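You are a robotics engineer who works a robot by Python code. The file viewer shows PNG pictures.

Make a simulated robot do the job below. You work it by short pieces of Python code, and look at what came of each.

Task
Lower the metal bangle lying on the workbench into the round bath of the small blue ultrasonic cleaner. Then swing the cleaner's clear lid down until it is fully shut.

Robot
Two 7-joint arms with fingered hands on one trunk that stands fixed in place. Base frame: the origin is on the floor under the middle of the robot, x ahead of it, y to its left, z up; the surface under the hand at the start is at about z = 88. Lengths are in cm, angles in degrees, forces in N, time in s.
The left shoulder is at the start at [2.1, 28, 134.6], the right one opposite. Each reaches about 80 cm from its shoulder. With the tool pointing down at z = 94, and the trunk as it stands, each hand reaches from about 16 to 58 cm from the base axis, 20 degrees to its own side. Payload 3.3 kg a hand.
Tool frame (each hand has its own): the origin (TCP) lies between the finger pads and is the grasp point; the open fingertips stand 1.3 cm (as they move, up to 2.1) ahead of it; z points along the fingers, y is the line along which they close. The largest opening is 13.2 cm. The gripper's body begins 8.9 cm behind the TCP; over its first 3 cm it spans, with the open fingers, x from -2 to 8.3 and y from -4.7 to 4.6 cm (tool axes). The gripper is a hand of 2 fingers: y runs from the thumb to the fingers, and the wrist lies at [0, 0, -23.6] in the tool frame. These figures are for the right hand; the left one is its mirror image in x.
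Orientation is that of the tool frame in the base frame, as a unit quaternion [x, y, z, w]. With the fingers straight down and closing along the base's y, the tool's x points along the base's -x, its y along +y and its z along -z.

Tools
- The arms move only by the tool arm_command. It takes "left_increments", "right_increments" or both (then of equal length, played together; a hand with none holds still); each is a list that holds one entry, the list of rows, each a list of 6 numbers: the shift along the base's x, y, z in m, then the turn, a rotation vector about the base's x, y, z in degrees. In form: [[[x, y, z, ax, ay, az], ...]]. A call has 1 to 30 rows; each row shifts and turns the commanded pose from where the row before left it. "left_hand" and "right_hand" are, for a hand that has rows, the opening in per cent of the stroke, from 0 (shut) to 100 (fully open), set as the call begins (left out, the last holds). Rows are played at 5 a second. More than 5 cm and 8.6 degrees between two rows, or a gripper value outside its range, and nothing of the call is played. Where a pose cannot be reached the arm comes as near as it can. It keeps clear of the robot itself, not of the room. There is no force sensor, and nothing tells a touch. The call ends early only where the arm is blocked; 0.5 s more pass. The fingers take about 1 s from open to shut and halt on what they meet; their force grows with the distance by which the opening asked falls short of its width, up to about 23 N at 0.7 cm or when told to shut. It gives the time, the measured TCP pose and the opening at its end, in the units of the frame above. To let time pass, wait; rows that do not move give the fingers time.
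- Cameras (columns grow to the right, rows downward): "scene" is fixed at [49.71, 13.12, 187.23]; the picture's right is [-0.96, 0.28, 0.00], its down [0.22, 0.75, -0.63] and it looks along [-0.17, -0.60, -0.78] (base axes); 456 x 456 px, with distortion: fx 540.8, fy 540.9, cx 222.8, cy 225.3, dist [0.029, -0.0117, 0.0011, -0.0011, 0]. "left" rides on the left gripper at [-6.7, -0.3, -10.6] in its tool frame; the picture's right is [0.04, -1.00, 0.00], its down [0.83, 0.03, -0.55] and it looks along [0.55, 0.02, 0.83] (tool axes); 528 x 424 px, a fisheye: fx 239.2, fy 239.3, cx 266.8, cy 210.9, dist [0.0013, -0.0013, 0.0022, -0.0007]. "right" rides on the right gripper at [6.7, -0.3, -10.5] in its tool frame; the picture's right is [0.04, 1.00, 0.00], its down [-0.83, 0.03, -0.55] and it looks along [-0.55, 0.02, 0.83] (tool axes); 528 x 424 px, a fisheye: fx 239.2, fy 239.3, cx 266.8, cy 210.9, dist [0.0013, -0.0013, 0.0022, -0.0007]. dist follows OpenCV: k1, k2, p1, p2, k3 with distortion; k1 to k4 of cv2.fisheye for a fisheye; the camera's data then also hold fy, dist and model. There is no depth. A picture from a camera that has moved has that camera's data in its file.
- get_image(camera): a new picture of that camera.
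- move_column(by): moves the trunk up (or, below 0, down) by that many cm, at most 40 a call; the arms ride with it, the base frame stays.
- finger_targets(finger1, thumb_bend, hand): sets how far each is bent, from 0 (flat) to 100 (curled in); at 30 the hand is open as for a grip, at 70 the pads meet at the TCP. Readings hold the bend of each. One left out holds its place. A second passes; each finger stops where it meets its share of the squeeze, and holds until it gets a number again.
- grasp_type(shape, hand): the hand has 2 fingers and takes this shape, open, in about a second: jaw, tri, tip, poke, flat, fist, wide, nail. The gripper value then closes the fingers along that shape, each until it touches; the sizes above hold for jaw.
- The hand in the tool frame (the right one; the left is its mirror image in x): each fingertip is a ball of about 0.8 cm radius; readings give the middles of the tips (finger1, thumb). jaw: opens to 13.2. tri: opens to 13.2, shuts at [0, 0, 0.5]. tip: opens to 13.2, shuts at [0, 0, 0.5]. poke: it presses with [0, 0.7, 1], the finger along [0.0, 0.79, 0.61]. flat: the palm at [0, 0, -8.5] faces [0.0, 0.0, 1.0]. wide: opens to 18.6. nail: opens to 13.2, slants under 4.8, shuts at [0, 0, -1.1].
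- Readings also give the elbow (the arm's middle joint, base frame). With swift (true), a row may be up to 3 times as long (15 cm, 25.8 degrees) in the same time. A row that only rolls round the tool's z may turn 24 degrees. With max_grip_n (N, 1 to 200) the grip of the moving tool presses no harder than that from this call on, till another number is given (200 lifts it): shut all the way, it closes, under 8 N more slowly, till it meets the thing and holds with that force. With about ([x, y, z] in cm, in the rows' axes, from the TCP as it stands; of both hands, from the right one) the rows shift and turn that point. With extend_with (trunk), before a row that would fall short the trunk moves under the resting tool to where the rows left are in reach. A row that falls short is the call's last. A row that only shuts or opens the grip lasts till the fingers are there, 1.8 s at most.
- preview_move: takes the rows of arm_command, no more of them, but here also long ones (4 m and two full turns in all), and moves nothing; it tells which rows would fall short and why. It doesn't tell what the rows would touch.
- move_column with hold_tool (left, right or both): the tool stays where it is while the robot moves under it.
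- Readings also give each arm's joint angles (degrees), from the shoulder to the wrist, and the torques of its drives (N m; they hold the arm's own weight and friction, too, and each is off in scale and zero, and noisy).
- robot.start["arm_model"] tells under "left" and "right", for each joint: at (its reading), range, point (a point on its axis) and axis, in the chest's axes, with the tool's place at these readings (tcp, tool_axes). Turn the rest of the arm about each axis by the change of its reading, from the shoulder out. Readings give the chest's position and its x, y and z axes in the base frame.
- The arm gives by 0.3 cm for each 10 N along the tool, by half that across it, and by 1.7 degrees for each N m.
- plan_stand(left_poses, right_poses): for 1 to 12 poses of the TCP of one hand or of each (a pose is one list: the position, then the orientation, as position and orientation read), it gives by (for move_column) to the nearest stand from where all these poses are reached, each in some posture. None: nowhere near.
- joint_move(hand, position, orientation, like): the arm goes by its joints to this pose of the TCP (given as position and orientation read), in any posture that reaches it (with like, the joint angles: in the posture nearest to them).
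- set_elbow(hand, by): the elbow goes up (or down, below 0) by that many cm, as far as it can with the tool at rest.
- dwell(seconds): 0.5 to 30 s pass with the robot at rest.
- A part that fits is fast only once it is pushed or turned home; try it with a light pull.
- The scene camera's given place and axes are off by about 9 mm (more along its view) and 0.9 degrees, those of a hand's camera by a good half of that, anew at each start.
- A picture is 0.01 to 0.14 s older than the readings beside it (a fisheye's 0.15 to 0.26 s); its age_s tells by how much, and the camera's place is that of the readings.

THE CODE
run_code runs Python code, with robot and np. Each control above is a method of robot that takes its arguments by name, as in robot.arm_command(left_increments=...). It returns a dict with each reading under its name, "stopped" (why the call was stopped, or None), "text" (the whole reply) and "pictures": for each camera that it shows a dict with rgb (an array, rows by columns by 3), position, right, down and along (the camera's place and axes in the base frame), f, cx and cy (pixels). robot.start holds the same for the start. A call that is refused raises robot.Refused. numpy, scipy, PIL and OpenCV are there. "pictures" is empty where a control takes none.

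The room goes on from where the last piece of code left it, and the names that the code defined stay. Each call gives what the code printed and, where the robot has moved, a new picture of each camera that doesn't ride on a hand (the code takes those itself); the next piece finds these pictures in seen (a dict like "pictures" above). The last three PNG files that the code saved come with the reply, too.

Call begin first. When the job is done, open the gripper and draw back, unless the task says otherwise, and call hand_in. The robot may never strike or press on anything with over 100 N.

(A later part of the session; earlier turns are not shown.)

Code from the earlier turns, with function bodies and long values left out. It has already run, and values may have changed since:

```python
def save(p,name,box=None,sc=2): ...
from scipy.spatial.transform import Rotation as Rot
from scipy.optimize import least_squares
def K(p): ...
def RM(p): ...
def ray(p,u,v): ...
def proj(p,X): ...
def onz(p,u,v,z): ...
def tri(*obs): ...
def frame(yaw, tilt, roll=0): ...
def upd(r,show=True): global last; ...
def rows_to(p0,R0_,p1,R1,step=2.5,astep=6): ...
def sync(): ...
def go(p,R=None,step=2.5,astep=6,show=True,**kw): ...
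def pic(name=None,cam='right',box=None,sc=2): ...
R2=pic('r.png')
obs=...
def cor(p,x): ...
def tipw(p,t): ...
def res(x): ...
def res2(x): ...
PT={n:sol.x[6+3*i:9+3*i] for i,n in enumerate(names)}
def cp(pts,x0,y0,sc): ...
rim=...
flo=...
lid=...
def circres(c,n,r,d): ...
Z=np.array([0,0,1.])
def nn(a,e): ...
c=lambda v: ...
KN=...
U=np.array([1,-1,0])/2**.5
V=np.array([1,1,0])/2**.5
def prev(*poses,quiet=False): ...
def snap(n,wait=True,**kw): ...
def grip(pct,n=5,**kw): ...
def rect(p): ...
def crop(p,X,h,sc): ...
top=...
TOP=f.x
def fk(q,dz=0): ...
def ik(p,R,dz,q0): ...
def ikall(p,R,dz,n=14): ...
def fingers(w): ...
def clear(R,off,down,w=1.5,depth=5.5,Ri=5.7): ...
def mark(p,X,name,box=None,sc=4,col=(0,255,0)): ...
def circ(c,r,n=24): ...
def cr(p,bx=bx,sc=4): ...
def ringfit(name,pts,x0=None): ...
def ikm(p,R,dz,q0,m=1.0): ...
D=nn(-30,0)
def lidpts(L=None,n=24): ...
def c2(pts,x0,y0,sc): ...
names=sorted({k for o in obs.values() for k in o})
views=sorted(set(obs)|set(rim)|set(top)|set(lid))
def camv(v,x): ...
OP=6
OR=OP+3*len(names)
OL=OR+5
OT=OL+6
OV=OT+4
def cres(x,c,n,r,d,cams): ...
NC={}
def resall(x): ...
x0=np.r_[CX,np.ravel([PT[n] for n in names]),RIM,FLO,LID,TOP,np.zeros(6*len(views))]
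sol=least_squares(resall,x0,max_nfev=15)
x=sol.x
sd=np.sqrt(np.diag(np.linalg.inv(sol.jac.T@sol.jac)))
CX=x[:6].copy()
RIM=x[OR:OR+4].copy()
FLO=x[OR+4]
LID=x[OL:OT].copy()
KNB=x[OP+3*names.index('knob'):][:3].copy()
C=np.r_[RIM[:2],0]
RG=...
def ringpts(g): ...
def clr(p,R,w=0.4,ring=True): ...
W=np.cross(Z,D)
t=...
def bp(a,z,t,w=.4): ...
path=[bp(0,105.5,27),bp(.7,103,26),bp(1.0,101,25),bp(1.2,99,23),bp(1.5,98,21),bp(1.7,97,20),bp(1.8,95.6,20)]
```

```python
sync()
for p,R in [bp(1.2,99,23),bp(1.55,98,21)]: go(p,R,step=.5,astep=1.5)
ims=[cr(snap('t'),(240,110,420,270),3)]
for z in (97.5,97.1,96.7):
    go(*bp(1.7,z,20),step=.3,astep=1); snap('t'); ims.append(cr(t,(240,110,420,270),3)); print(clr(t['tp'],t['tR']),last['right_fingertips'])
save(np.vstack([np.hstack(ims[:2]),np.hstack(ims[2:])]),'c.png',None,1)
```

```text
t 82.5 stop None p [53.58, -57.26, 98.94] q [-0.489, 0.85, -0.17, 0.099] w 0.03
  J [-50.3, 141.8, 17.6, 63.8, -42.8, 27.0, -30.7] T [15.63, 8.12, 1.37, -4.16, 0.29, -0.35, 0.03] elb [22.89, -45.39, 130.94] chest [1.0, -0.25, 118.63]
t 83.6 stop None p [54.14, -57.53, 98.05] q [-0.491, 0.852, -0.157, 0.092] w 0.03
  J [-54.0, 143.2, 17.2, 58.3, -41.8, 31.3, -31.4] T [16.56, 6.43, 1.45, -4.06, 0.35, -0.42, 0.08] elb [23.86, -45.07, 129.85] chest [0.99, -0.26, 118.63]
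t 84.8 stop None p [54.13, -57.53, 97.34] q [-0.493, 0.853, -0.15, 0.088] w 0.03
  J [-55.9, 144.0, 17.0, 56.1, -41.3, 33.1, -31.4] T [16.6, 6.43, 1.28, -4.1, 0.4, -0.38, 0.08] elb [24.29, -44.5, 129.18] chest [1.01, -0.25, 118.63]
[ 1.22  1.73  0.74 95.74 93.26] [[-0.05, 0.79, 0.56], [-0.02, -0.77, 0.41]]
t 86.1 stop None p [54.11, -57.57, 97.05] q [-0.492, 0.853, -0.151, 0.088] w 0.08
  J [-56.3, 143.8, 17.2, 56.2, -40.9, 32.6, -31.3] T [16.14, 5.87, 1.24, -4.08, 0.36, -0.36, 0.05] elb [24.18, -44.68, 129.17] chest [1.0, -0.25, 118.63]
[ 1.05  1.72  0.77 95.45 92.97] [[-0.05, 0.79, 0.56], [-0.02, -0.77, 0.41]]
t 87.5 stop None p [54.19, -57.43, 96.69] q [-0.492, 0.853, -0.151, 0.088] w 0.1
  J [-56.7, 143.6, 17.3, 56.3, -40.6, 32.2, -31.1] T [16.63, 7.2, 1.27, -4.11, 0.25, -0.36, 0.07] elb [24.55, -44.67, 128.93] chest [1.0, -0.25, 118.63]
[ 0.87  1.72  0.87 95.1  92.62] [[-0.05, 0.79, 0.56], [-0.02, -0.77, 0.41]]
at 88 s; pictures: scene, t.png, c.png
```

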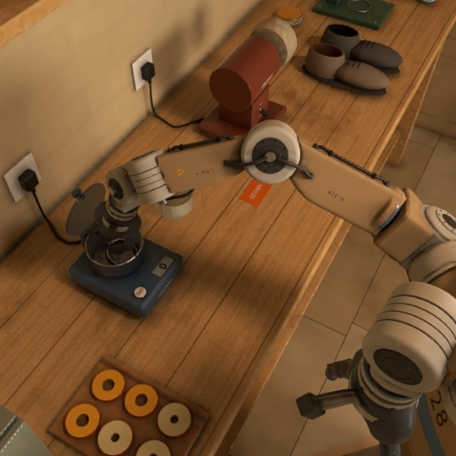

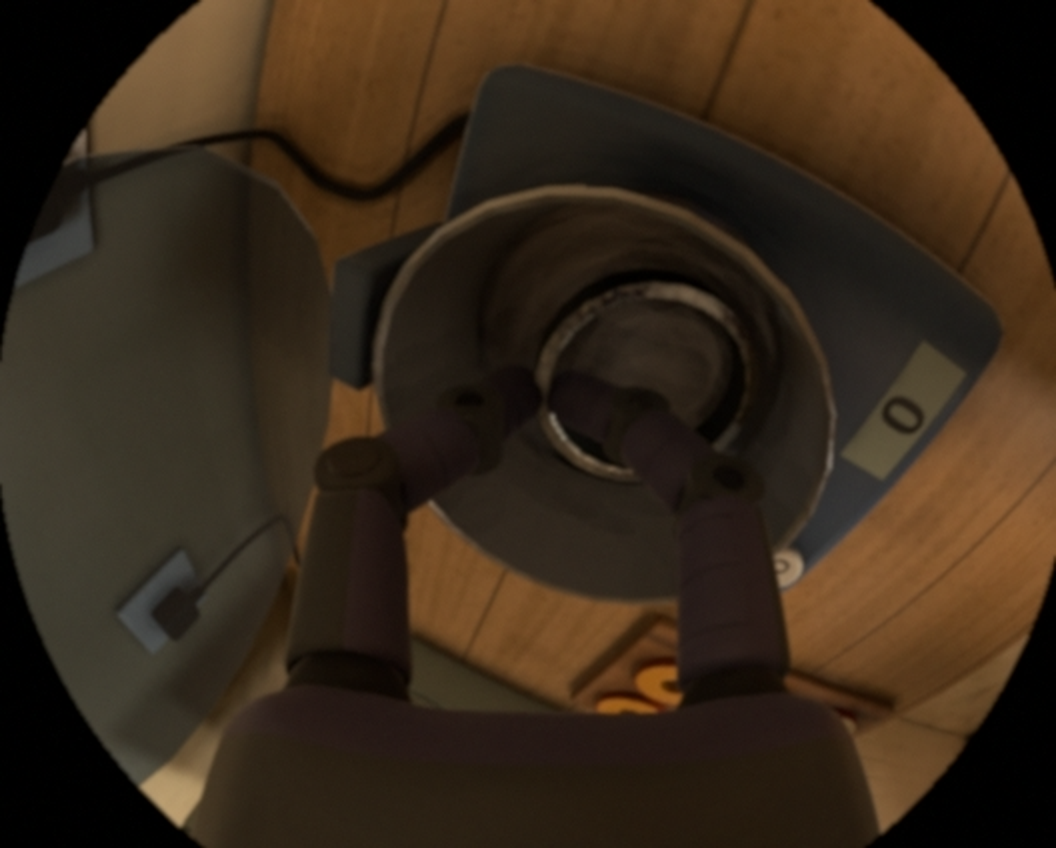

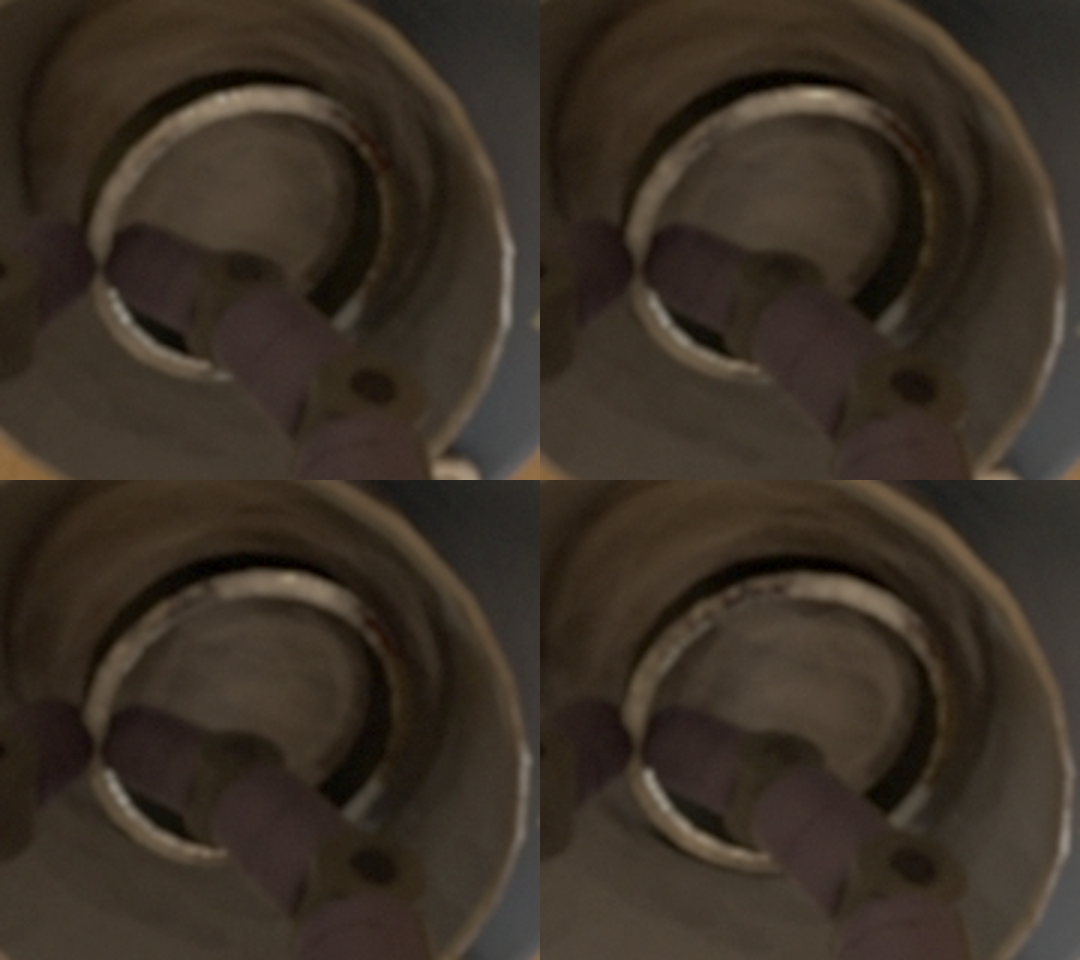

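```python
grip(0,n=2,max_grip_n=5)
ims=[]
for z in (96.3,95.9,95.6,95.3):
    go(*bp(1.7,z,20.5,w=.25),step=.25,astep=1); snap('t'); ims.append(cr(t,(240,110,420,270),3)); print(clr(t['tp'],t['tR']),last['right_fingertips'])
save(np.vstack([np.hstack(ims[:2]),np.hstack(ims[2:])]),'c.png',None,1)
```

```text
w 0.03 [[-0.05, 0.79, 0.56], [-0.02, -0.77, 0.41]] [70.0, 70.0] None
t 89.4 stop None p [54.09, -57.58, 96.19] q [-0.492, 0.853, -0.151, 0.088] w 0.11
  J [-57.0, 143.3, 17.4, 56.8, -40.3, 31.6, -30.9] T [15.63, 7.25, 1.14, -4.55, 0.42, -0.25, 0.05] elb [24.41, -44.55, 128.79] chest [0.99, -0.25, 118.63]
[ 0.76  1.74  0.89 94.58 92.1 ] [[-0.05, 0.79, 0.56], [-0.1, -0.91, 0.49]]
t 90.8 stop None p [54.07, -57.61, 95.91] q [-0.492, 0.853, -0.15, 0.087] w 0.13
  J [-57.4, 143.1, 17.5, 56.8, -40.0, 31.3, -30.8] T [16.46, 5.82, 1.3, -4.0, 0.29, -0.36, 0.08] elb [24.3, -44.82, 128.54] chest [0.99, -0.25, 118.63]
[ 0.71  1.7   0.95 94.3  91.82] [[-0.05, 0.79, 0.56], [-0.1, -0.91, 0.49]]
t 92.0 stop None p [54.07, -57.53, 95.74] q [-0.492, 0.853, -0.15, 0.088] w 0.01
  J [-57.7, 143.1, 17.7, 57.0, -39.8, 31.0, -30.6] T [15.92, 5.86, 1.16, -4.02, 0.39, -0.35, 0.07] elb [24.4, -44.77, 128.38] chest [0.99, -0.25, 118.63]
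[ 0.67  1.68  1.02 94.14 91.66] [[0.01, 0.89, 0.52], [-0.03, -0.82, 0.57]]
t 93.4 stop None p [54.09, -57.54, 95.45] q [-0.492, 0.853, -0.15, 0.088] w 0.01
  J [-58.3, 143.1, 17.7, 56.5, -39.4, 31.0, -30.6] T [15.67, 6.58, 1.14, -4.52, 0.39, -0.25, 0.07] elb [24.58, -44.71, 128.11] chest [0.99, -0.25, 118.63]
[ 0.66  1.71  1.04 93.84 91.36] [[0.01, 0.89, 0.52], [-0.03, -0.82, 0.57]]
at 94 s; pictures: scene, t.png, c.png
```

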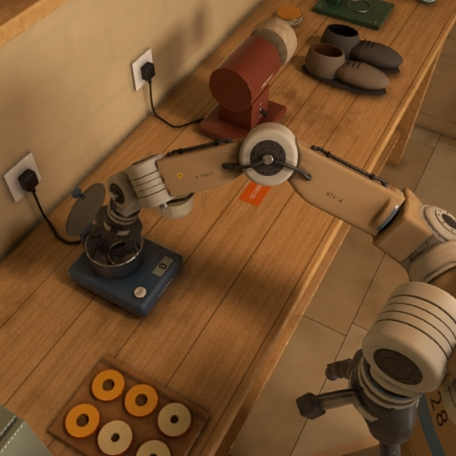

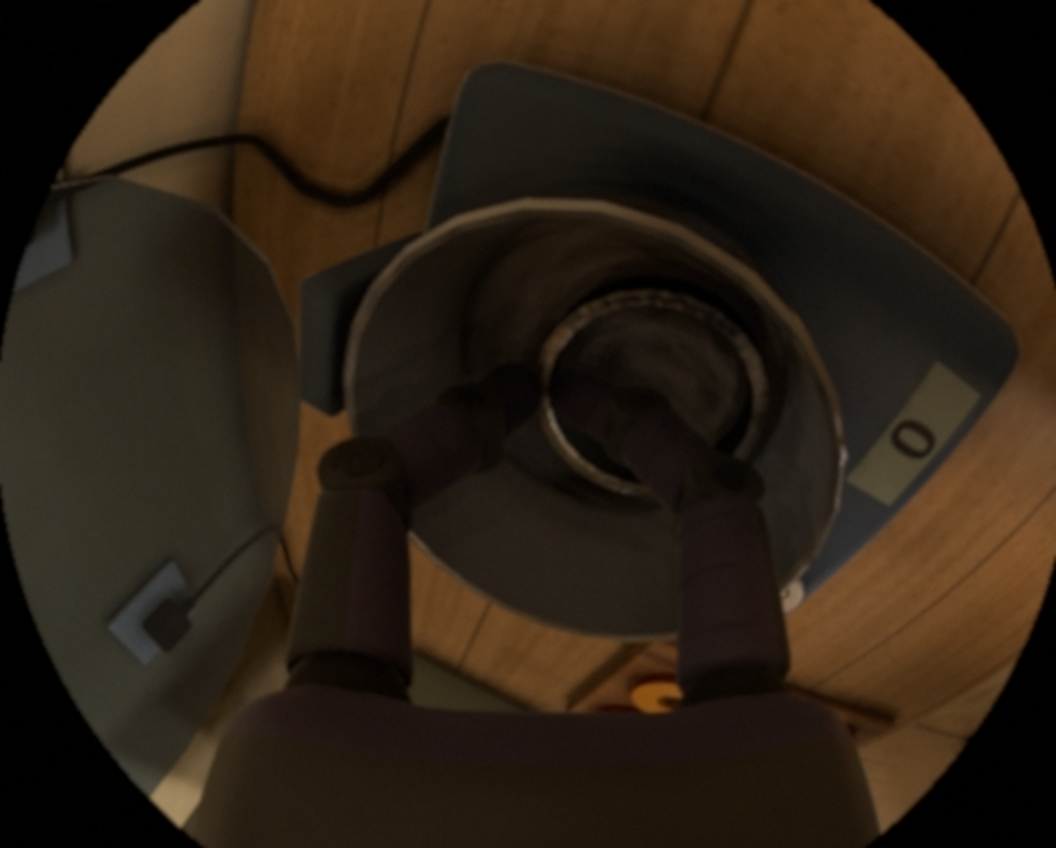

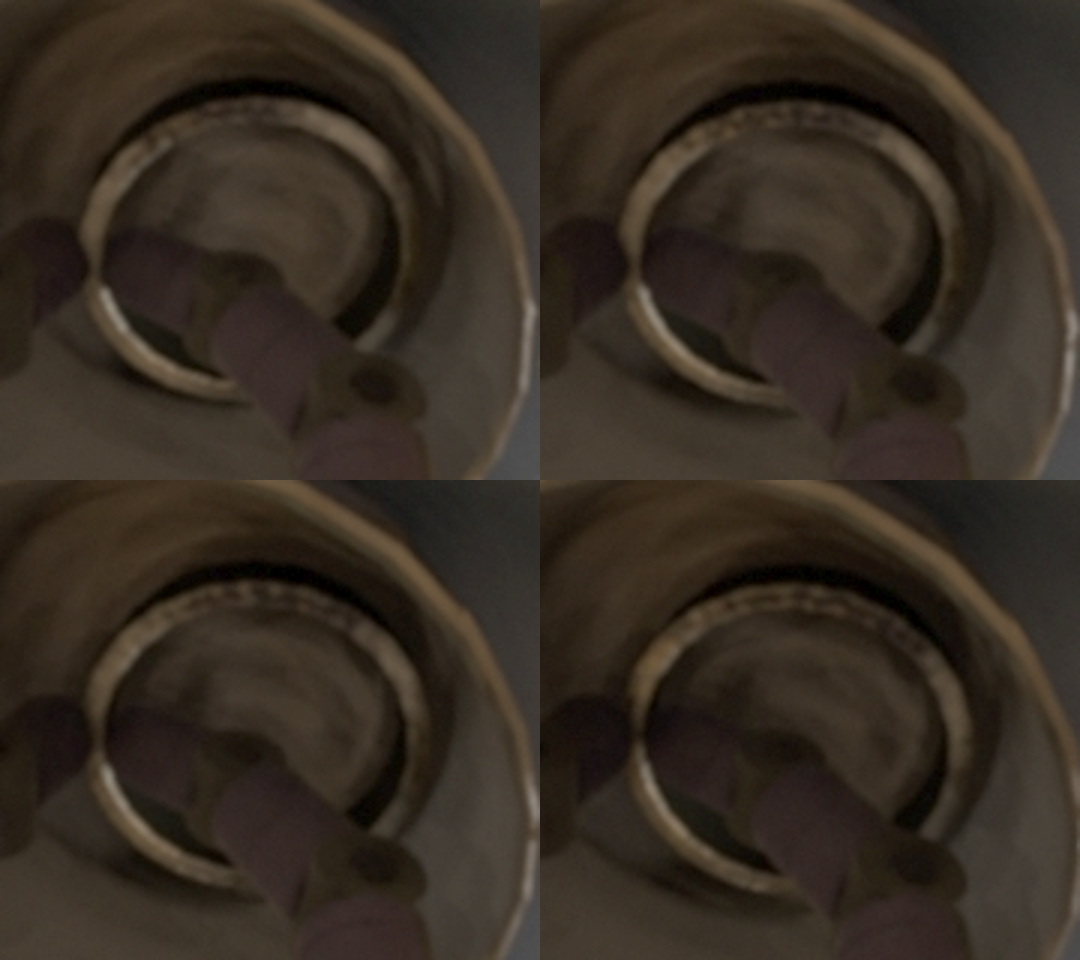

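```python
go(*bp(1.75,95.15,20.5,w=.25),step=.25,astep=1)
grip(8,n=5)
snap('t'); ims=[cr(t,(200,100,440,300),3)]
go(*bp(1.6,97.5,22,w=.3),step=.4,astep=1)
snap('t'); ims.append(cr(t,(200,100,440,300),3))
save(np.hstack(ims),'c.png',None,1)
```

```text
t 94.4 stop None p [54.08, -57.52, 95.17] q [-0.492, 0.853, -0.151, 0.087] w 0.01
  J [-58.5, 143.0, 17.8, 56.6, -39.3, 30.8, -30.5] T [15.87, 5.59, 1.16, -3.88, 0.38, -0.34, 0.05] elb [24.4, -44.8, 128.24] chest [1.0, -0.25, 118.63]
w 1.08 [[-0.01, 1.31, 0.48], [0.02, -1.4, 0.55]] [67.0, 67.0] None
t 98.3 stop None p [54.04, -57.55, 97.54] q [-0.489, 0.852, -0.162, 0.095] w 1.08
  J [-53.8, 142.4, 17.3, 60.3, -40.9, 29.0, -30.5] T [15.23, 7.77, 1.06, -4.42, 0.29, -0.23, -0.02] elb [23.85, -45.09, 129.83] chest [0.98, -0.24, 118.63]
at 99 s; pictures: scene, t.png, c.png
```

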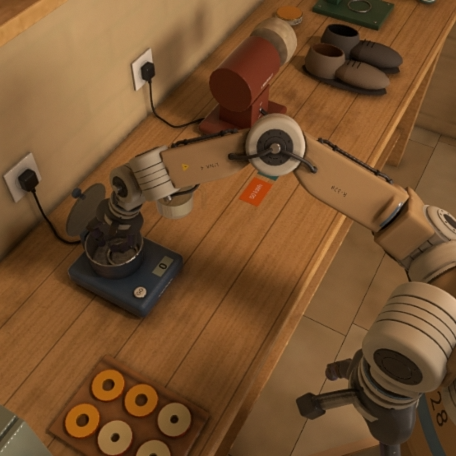

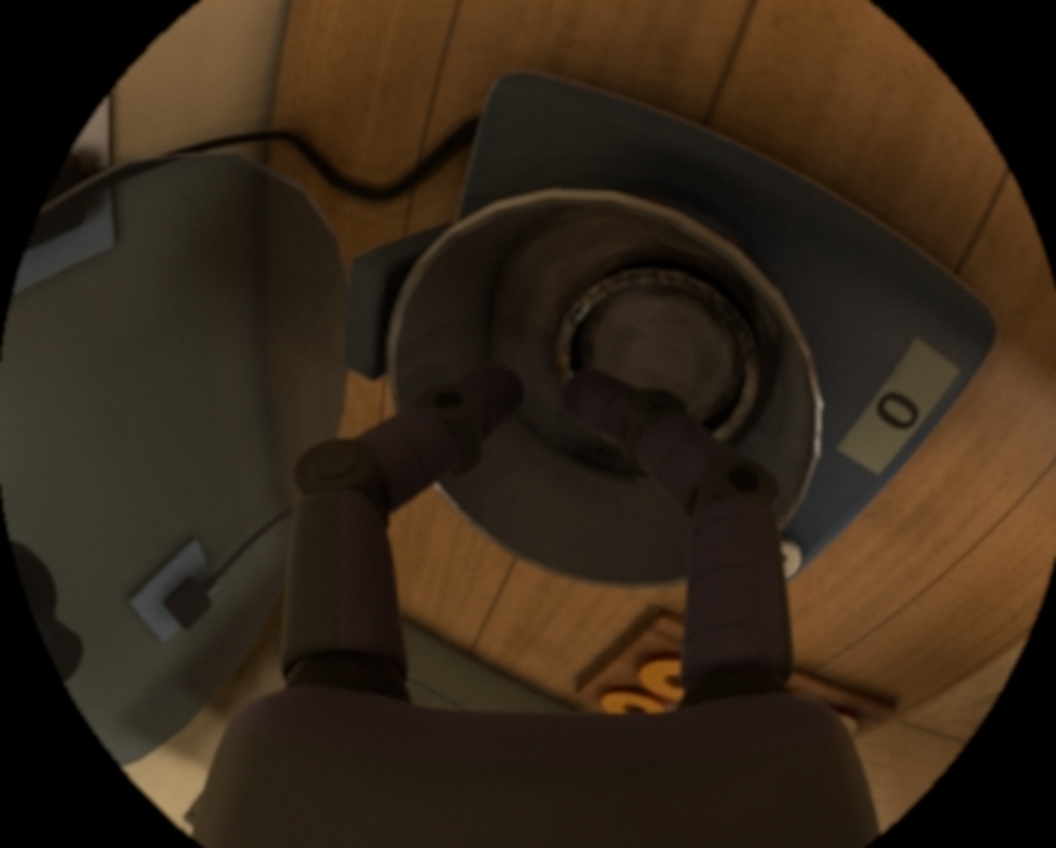

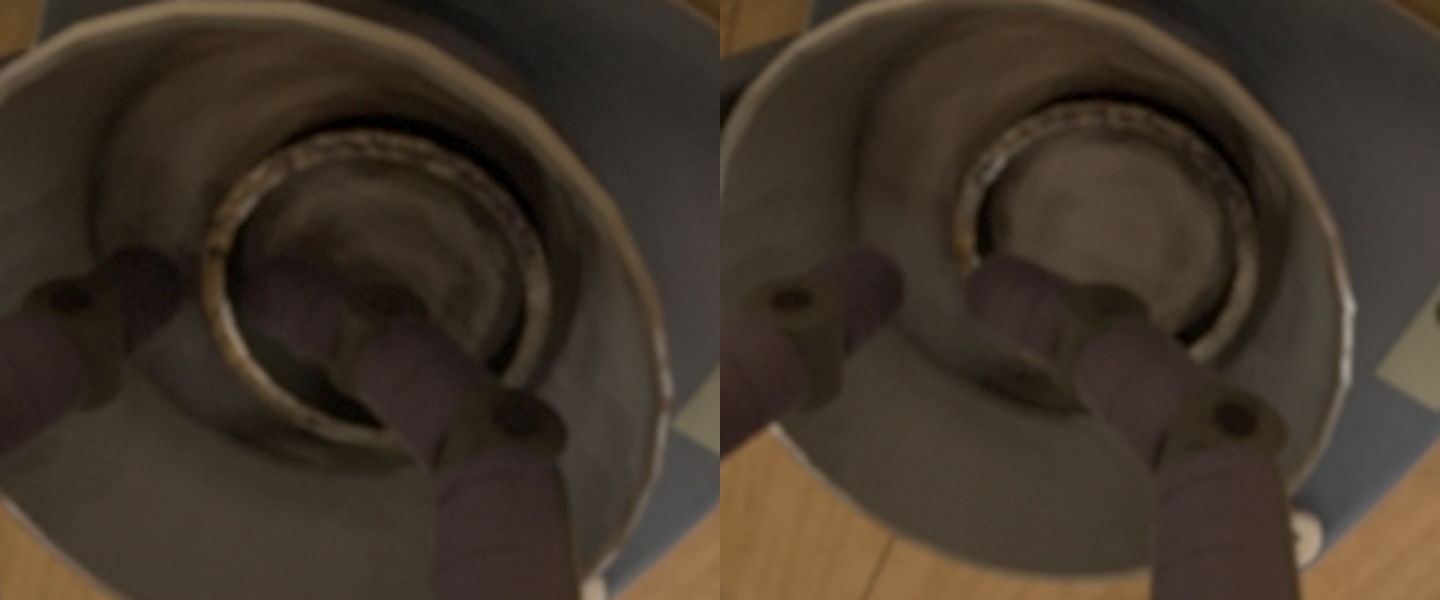

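```python
path=[bp(1.1,99.5,24,.3),bp(0.2,102,27,.3),bp(-3,106,28,.3),(C-U*8+Z*112,frame(-45,25,0))]
if prev(*path):
    for p,R in path[:3]: go(p,R,step=.8,astep=2)
    snap('R18')
    go(*path[3],step=1.5,astep=5)
    r=upd(robot.move_column(by=10,hold_tool='right')); sync()
    grip(40,max_grip_n=4)
    snap('R19')
    mark(R19,np.r_[circ(RIM[:3],RIM[3]),lidpts(),[KNB]],'m.png',(140,60,400,330),3)
    print(KNB)
    for t in (24,27,30,33,36):
        print(t);prev((KNB+Z*6-U*2,frame(-45,t+5)),(KNB,frame(-45,t)))
```

```text
9 every row is in reach
right fingertips at the last pose, as now bent (base frame): [[47.9, -50.5, 111.6], [46.0, -52.4, 111.6]]
t 99.9 stop None p [53.47, -57.18, 99.53] q [-0.488, 0.848, -0.179, 0.102] w 1.08
  J [-48.5, 141.5, 16.9, 66.0, -42.7, 25.3, -30.0] T [14.96, 8.48, 1.63, -4.3, 0.28, -0.28, 0.03] elb [21.98, -45.75, 131.43] chest [0.97, -0.24, 118.63]
t 101.2 stop None p [52.67, -56.84, 102.07] q [-0.484, 0.844, -0.201, 0.118] w 1.08
  J [-41.4, 139.4, 16.5, 73.9, -44.4, 20.0, -29.0] T [13.76, 9.93, 2.03, -4.16, 0.42, -0.27, 0.01] elb [20.1, -46.38, 133.25] chest [0.94, -0.25, 118.63]
t 103.0 stop None p [50.03, -55.3, 105.82] q [-0.484, 0.841, -0.209, 0.121] w 1.08
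  J [-30.8, 137.6, 17.4, 83.8, -51.6, 17.1, -28.3] T [12.25, 10.69, 2.4, -3.94, 0.46, -0.31, 0.0] elb [16.77, -47.29, 135.77] chest [0.93, -0.24, 118.61]
t 108.4 stop None p [47.0, -51.16, 112.16] q [0.376, 0.901, -0.083, 0.201] w 1.08
  J [-30.5, 141.5, 35.3, 80.7, -78.0, 18.8, 72.1] T [12.17, 8.97, 2.27, -3.45, 0.33, -0.26, -0.01] elb [17.4, -45.02, 137.48] chest [0.94, -0.22, 118.61]
t 110.4 stop None p [46.93, -51.1, 112.05] q [0.376, 0.901, -0.083, 0.201] w 1.08
  J [-40.1, 135.4, 33.6, 91.8, -67.7, 7.2, 82.1] T [13.52, 7.66, 3.06, -3.03, 0.09, -0.27, -0.02] elb [18.39, -47.64, 143.22] chest [0.54, -0.26, 128.31]
w 5.3 [[0.0, 3.42, 0.42], [-0.02, -3.45, 0.46]] [54.0, 54.0] None
[ 57.24 -61.87 109.94]
24
3 right hand would fall short: row 2, 3 (row 2: joint 2 at its end (1 is at the shoulder); short by 1.1 cm and 0.0 degrees; another posture of the arm reaches the last pose; with extend_with the robot looks for a place from which the rows are in reach)
right fingertips at the last pose, as now bent (base frame): [[59.7, -59.7, 109.6], [54.9, -64.6, 109.6]]
27
3 right hand would fall short: row 3 (row 3: joint 1, 2 at its end (1 is at the shoulder); short by 4.3 cm and 4.0 degrees; another posture of the arm reaches the last pose; with extend_with the robot looks for a place from which the rows are in reach)
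right fingertips at the last pose, as now bent (base frame): [[59.8, -59.7, 109.6], [54.9, -64.6, 109.6]]
30
3 right hand would fall short: row 3 (row 3: joint 1, 2 at its end (1 is at the shoulder); short by 1.1 cm and 1.0 degrees; another posture of the arm reaches the last pose; with extend_with the robot looks for a place from which the rows are in reach)
right fingertips at the last pose, as now bent (base frame): [[59.8, -59.7, 109.6], [54.9, -64.6, 109.6]]
33
3 every row is in reach
right fingertips at the last pose, as now bent (base frame): [[59.8, -59.7, 109.6], [54.9, -64.6, 109.6]]
36
3 every row is in reach
right fingertips at the last pose, as now bent (base frame): [[59.8, -59.8, 109.6], [54.9, -64.6, 109.6]]
at 113 s; pictures: scene, R18.png, R19.png, m.png
```

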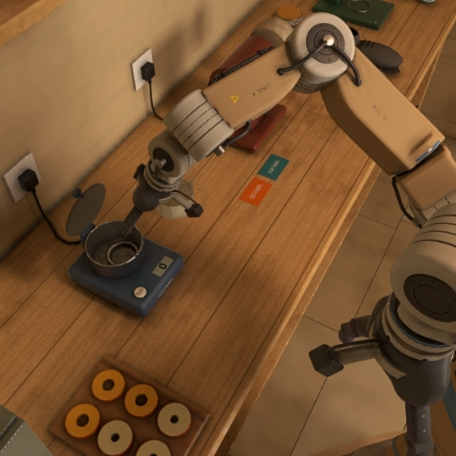

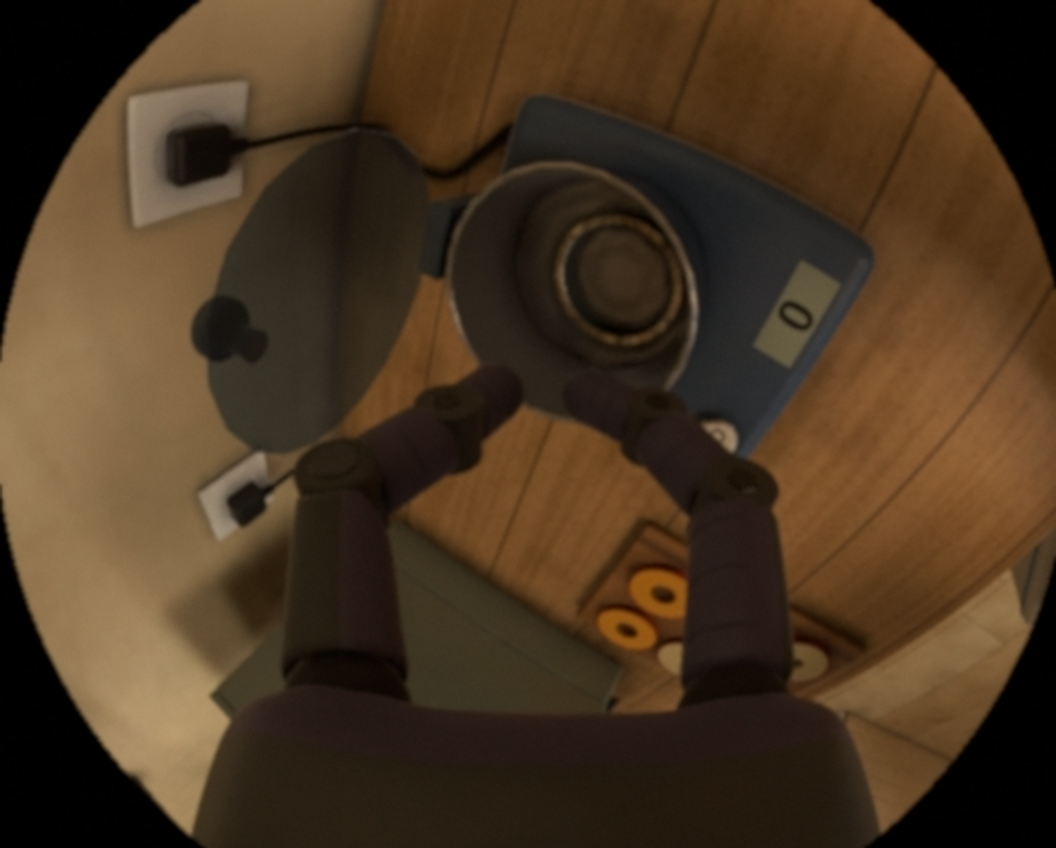

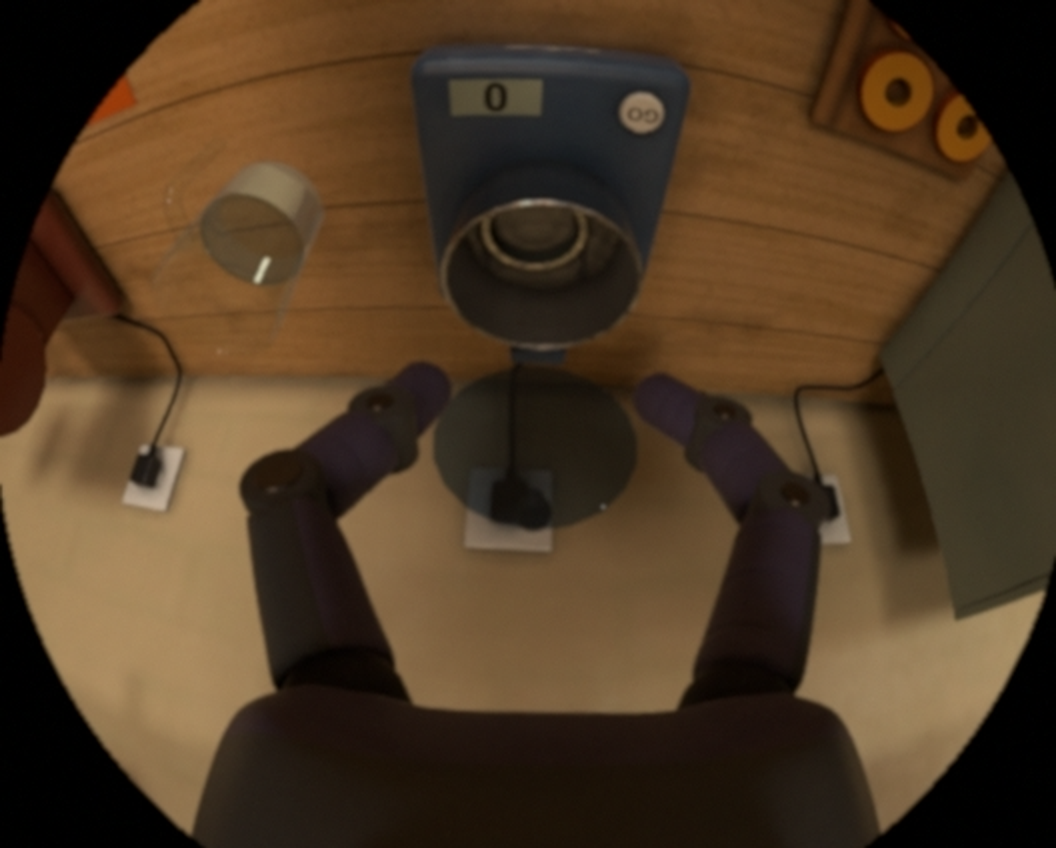

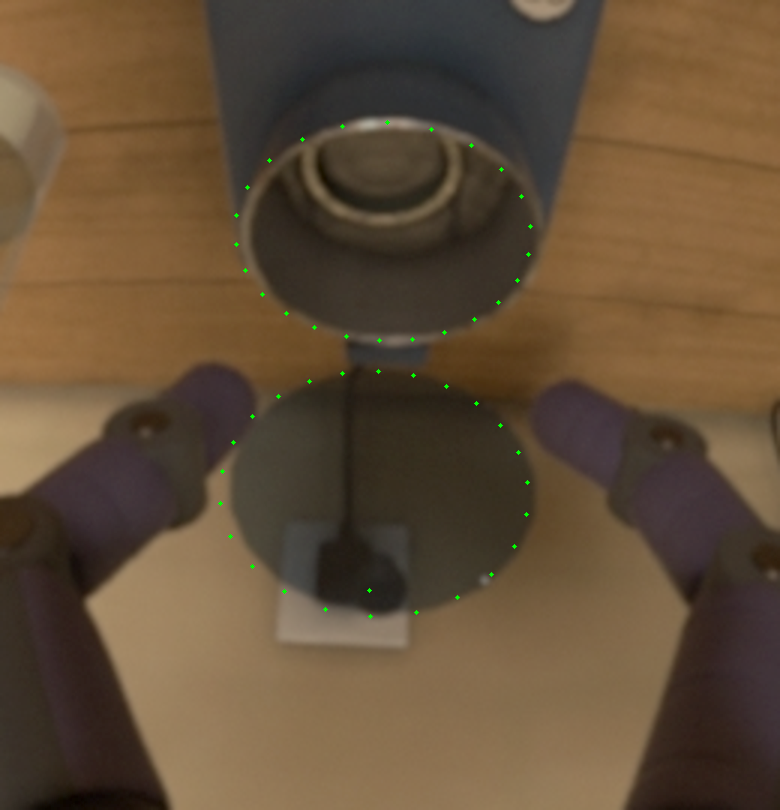

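```python
p=KNB+Z*6-U*6
if prev((p,frame(-45,36))): go(p,frame(-45,36),step=1.2,astep=3)
snap('R20')
p=KNB+Z*5-U*1.2
if prev((p,frame(-45,36))): go(p,frame(-45,36),step=1,astep=3)
snap('R21')
for n in ('R20','R21'): mark(globals()[n],np.r_[circ(RIM[:3],RIM[3]),lidpts(),[KNB]],n+'m.png',(170,40,370,260),4)
```

```text
1 every row is in reach
right fingertips at the last pose, as now bent (base frame): [[55.6, -55.5, 115.6], [50.7, -60.4, 115.6]]
t 114.9 stop None p [52.9, -58.02, 116.07] q [0.365, 0.879, -0.119, 0.283] w 5.3
  J [-43.3, 139.1, 29.6, 74.5, -60.5, 4.9, 71.3] T [14.89, 7.7, 2.44, -3.21, 0.33, -0.57, 0.09] elb [19.7, -45.91, 143.09] chest [0.56, -0.27, 128.31]
1 every row is in reach
right fingertips at the last pose, as now bent (base frame): [[58.9, -58.9, 114.6], [54.0, -63.8, 114.6]]
t 116.9 stop None p [56.44, -61.17, 114.97] q [0.365, 0.879, -0.119, 0.282] w 5.3
  J [-53.3, 143.8, 27.6, 54.8, -54.4, 13.9, 64.4] T [16.5, 6.99, 1.78, -3.88, 0.54, -0.52, 0.08] elb [23.22, -44.21, 140.71] chest [0.59, -0.28, 128.31]
at 117 s; pictures: scene, R21.png, R20m.png, R21m.png
```

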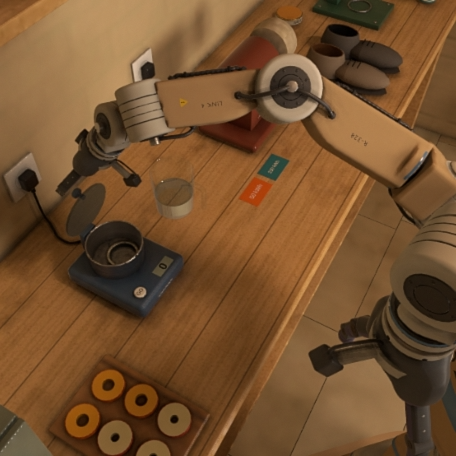

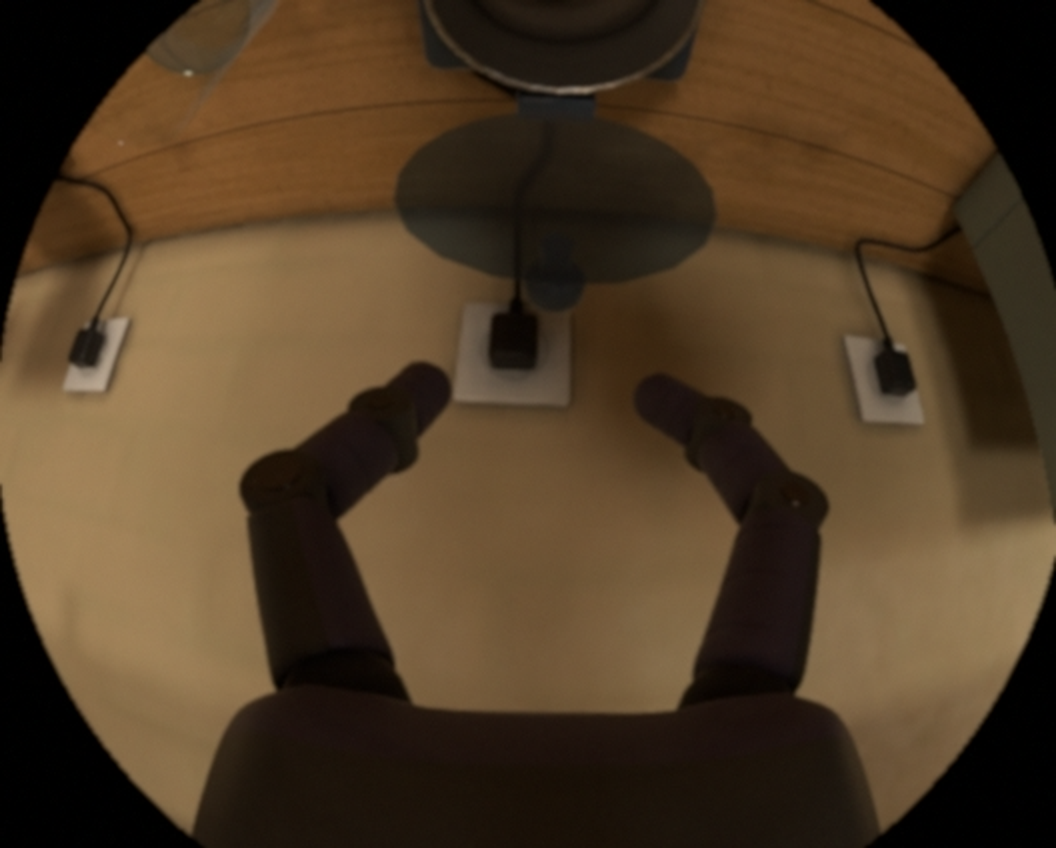

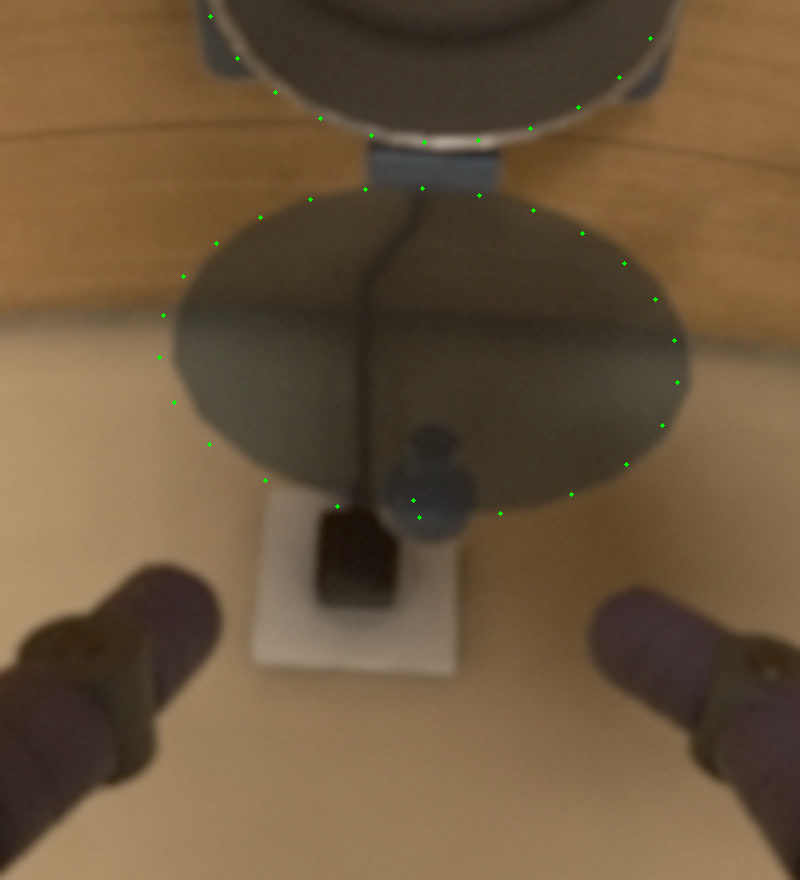

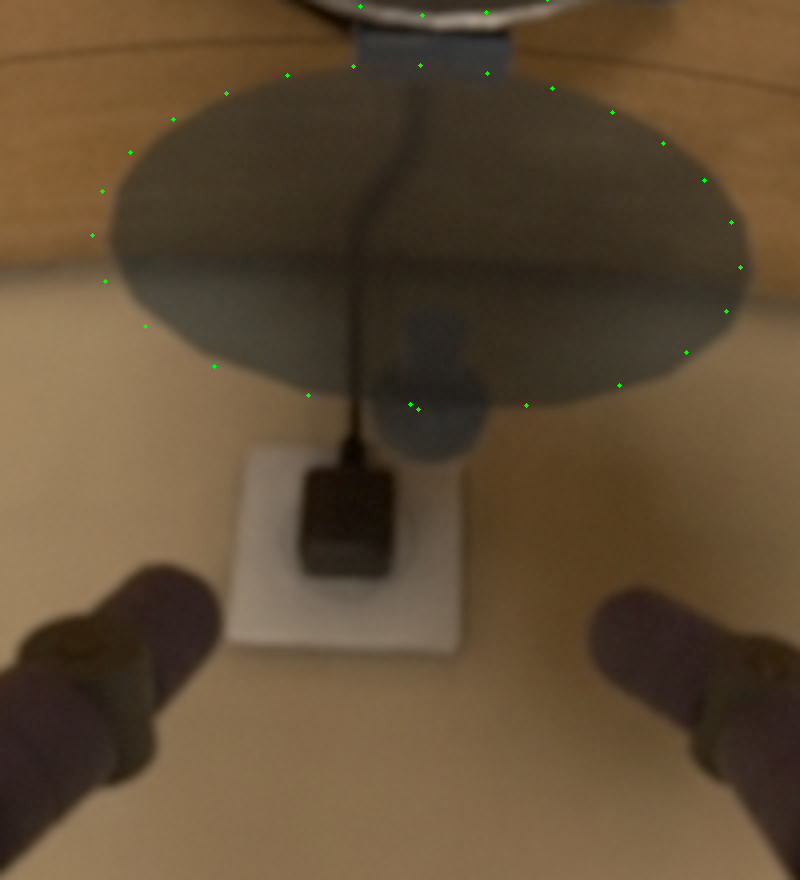

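```python
c=lambda v:cor(v,CX)
k=tri((c(R19),*cp([(377,586)],140,60,3)[0]),(c(R20),*cp([(430,497)],170,40,4)[0]),(c(R21),*cp([(430,405)],170,40,4)[0]));print(k)
k2=tri((c(R18),110.0,164.0),(c(R20),*cp([(430,497)],170,40,4)[0]),(c(R21),*cp([(430,405)],170,40,4)[0]));print(k2)
print('rad',np.linalg.norm(k[0]-c(R21)['position'])*14.4/239.2)
lid2={'R20':cp([(430,187),(260,220),(174,340),(220,440),(600,480),(690,365),(620,250),(510,512)],170,40,4),
'R21':cp([(430,68),(220,103),(110,232),(170,325),(300,388),(540,405),(690,360),(751,265),(660,128)],170,40,4),
'R19':cp([(385,367),(231,480),(535,495),(280,585),(470,592),(290,392),(480,400)],140,60,3)}
def circres(c_,n,r,d):
    out=[]
    for v,pts in d.items():
        p=cor(globals()[v],CX)
        for u,w in pts:
            o,dd=ray(p,u,w); X=o+dd*((c_-o)@n)/(dd@n); out.append(np.linalg.norm(X-c_)-r)
    return np.array(out)
f=least_squares(lambda x:circres(x[:3],nn(x[4],x[5]),x[3],lid2),LID);print('lid',f.x,np.std(f.fun),LID); LID2=f.x
```

```text
(array([ 57.79, -61.93, 109.6 ]), [0.06, 0.05, 0.02])
(array([ 57.84, -61.94, 109.61]), [0.06, 0.04, 0.02])
rad 1.0437650585821638
lid [ 56.73 -60.87 105.42   6.18 135.49  -9.39] 0.07508451836073468 [ 56.4  -60.97 105.63   6.14 134.66  -9.47]
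at 117 s; pictures: none, as the robot has not moved
```

```python
KNB=np.array([57.8,-61.93,109.6])
def tcp(k,R,back=.25,up=.15): return k-R.apply([back,0,.5+up])
for yaw in (-45,-40):
  for t in (30,32,34):
    R=frame(yaw,t); p=tcp(KNB,R)
    print(yaw,t,prev((p-R.apply([0,0,3])+Z*.5,frame(yaw,t+1)),(p,R),quiet=True))
for dz in (-6,-8,-10):
    print(dz,[ (t,round(float(ikm(tcp(KNB,frame(-45,t)),frame(-45,t),dz,np.array(last['right_joint angles']))[1]),2)) for t in (28,30,32,34)])
```

```text
2 right hand would fall short: row 2 (row 2: joint 1, 2 at its end (1 is at the shoulder); short by 2.3 cm and 1.0 degrees; another posture of the arm reaches the last pose; with extend_with the robot looks for a place from which the rows are in reach)
right fingertips at the last pose, as now bent (base frame): [[60.2, -59.8, 109.9], [55.4, -64.6, 109.9]]
-45 30 False
-45 32 True
-45 34 True
-40 30 True
-40 32 True
-40 34 True
-6 [(28, 1.64), (30, 1.11), (32, 0.6), (34, 0.11)]
-8 [(28, 1.82), (30, 1.25), (32, 0.69), (34, 0.15)]
-10 [(28, 2.14), (30, 1.55), (32, 0.95), (34, 0.37)]
at 117 s; pictures: scene
```

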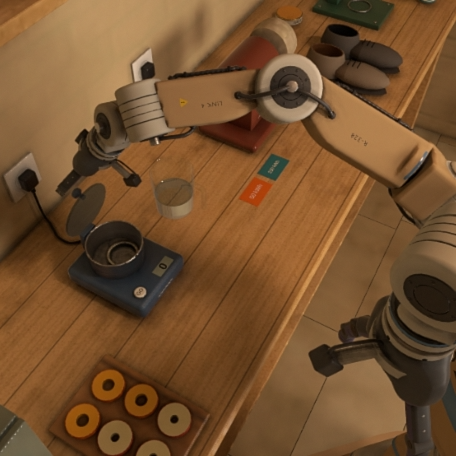

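```python
RK=frame(-45,33); pk=tcp(KNB,RK)
H=U*84.5+V*(KNB@V)+Z*98.6
def arc(a,k0=None): return H+Rot.from_rotvec(-V*a,degrees=True).apply((KNB if k0 is None else k0)-H)
print(arc(40),arc(80.6))
pre=pk-RK.apply([0,0,2.5])+Z*.5
ok=prev((pre,frame(-45,34)),(pk,RK),*[(tcp(arc(a),RK),RK) for a in (20,40,60,82)])
if ok:
    sync()
    go(pre,frame(-45,34),step=.6,astep=1.5)
    snap('R22'); sync()
    go(pk,RK,step=.4,astep=1); print(pk)
    snap('R23')
    for n in ('R22','R23'): mark(globals()[n],np.r_[lidpts(LID2),[KNB],[tipw(globals()[n],t) for t in last['right_fingertips']]],n+'m.png',(140,80,400,280),4)
```

```text
[ 52.77 -56.9  107.13] [ 50.03 -54.16 100.56]
6 every row is in reach
right fingertips at the last pose, as now bent (base frame): [[52.4, -51.9, 100.6], [47.5, -56.8, 100.6]]
t 119.1 stop None p [56.47, -60.76, 112.99] q [0.363, 0.884, -0.108, 0.275] w 5.3
  J [-55.7, 143.4, 28.2, 54.5, -52.8, 14.3, 64.9] T [16.57, 6.02, 1.59, -3.73, 0.37, -0.5, 0.06] elb [23.91, -44.78, 139.86] chest [0.58, -0.27, 128.31]
t 121.7 stop None p [57.77, -61.93, 110.22] q [0.367, 0.886, -0.11, 0.262] w 5.3
  J [-64.1, 146.6, 26.7, 43.1, -49.4, 20.6, 64.0] T [17.67, 4.47, 0.96, -4.0, 0.49, -0.51, 0.05] elb [25.81, -43.23, 136.99] chest [0.63, -0.28, 128.2]
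[ 57.7  -61.83 110.28]
at 122 s; pictures: scene, R23.png, R22m.png, R23m.png
```

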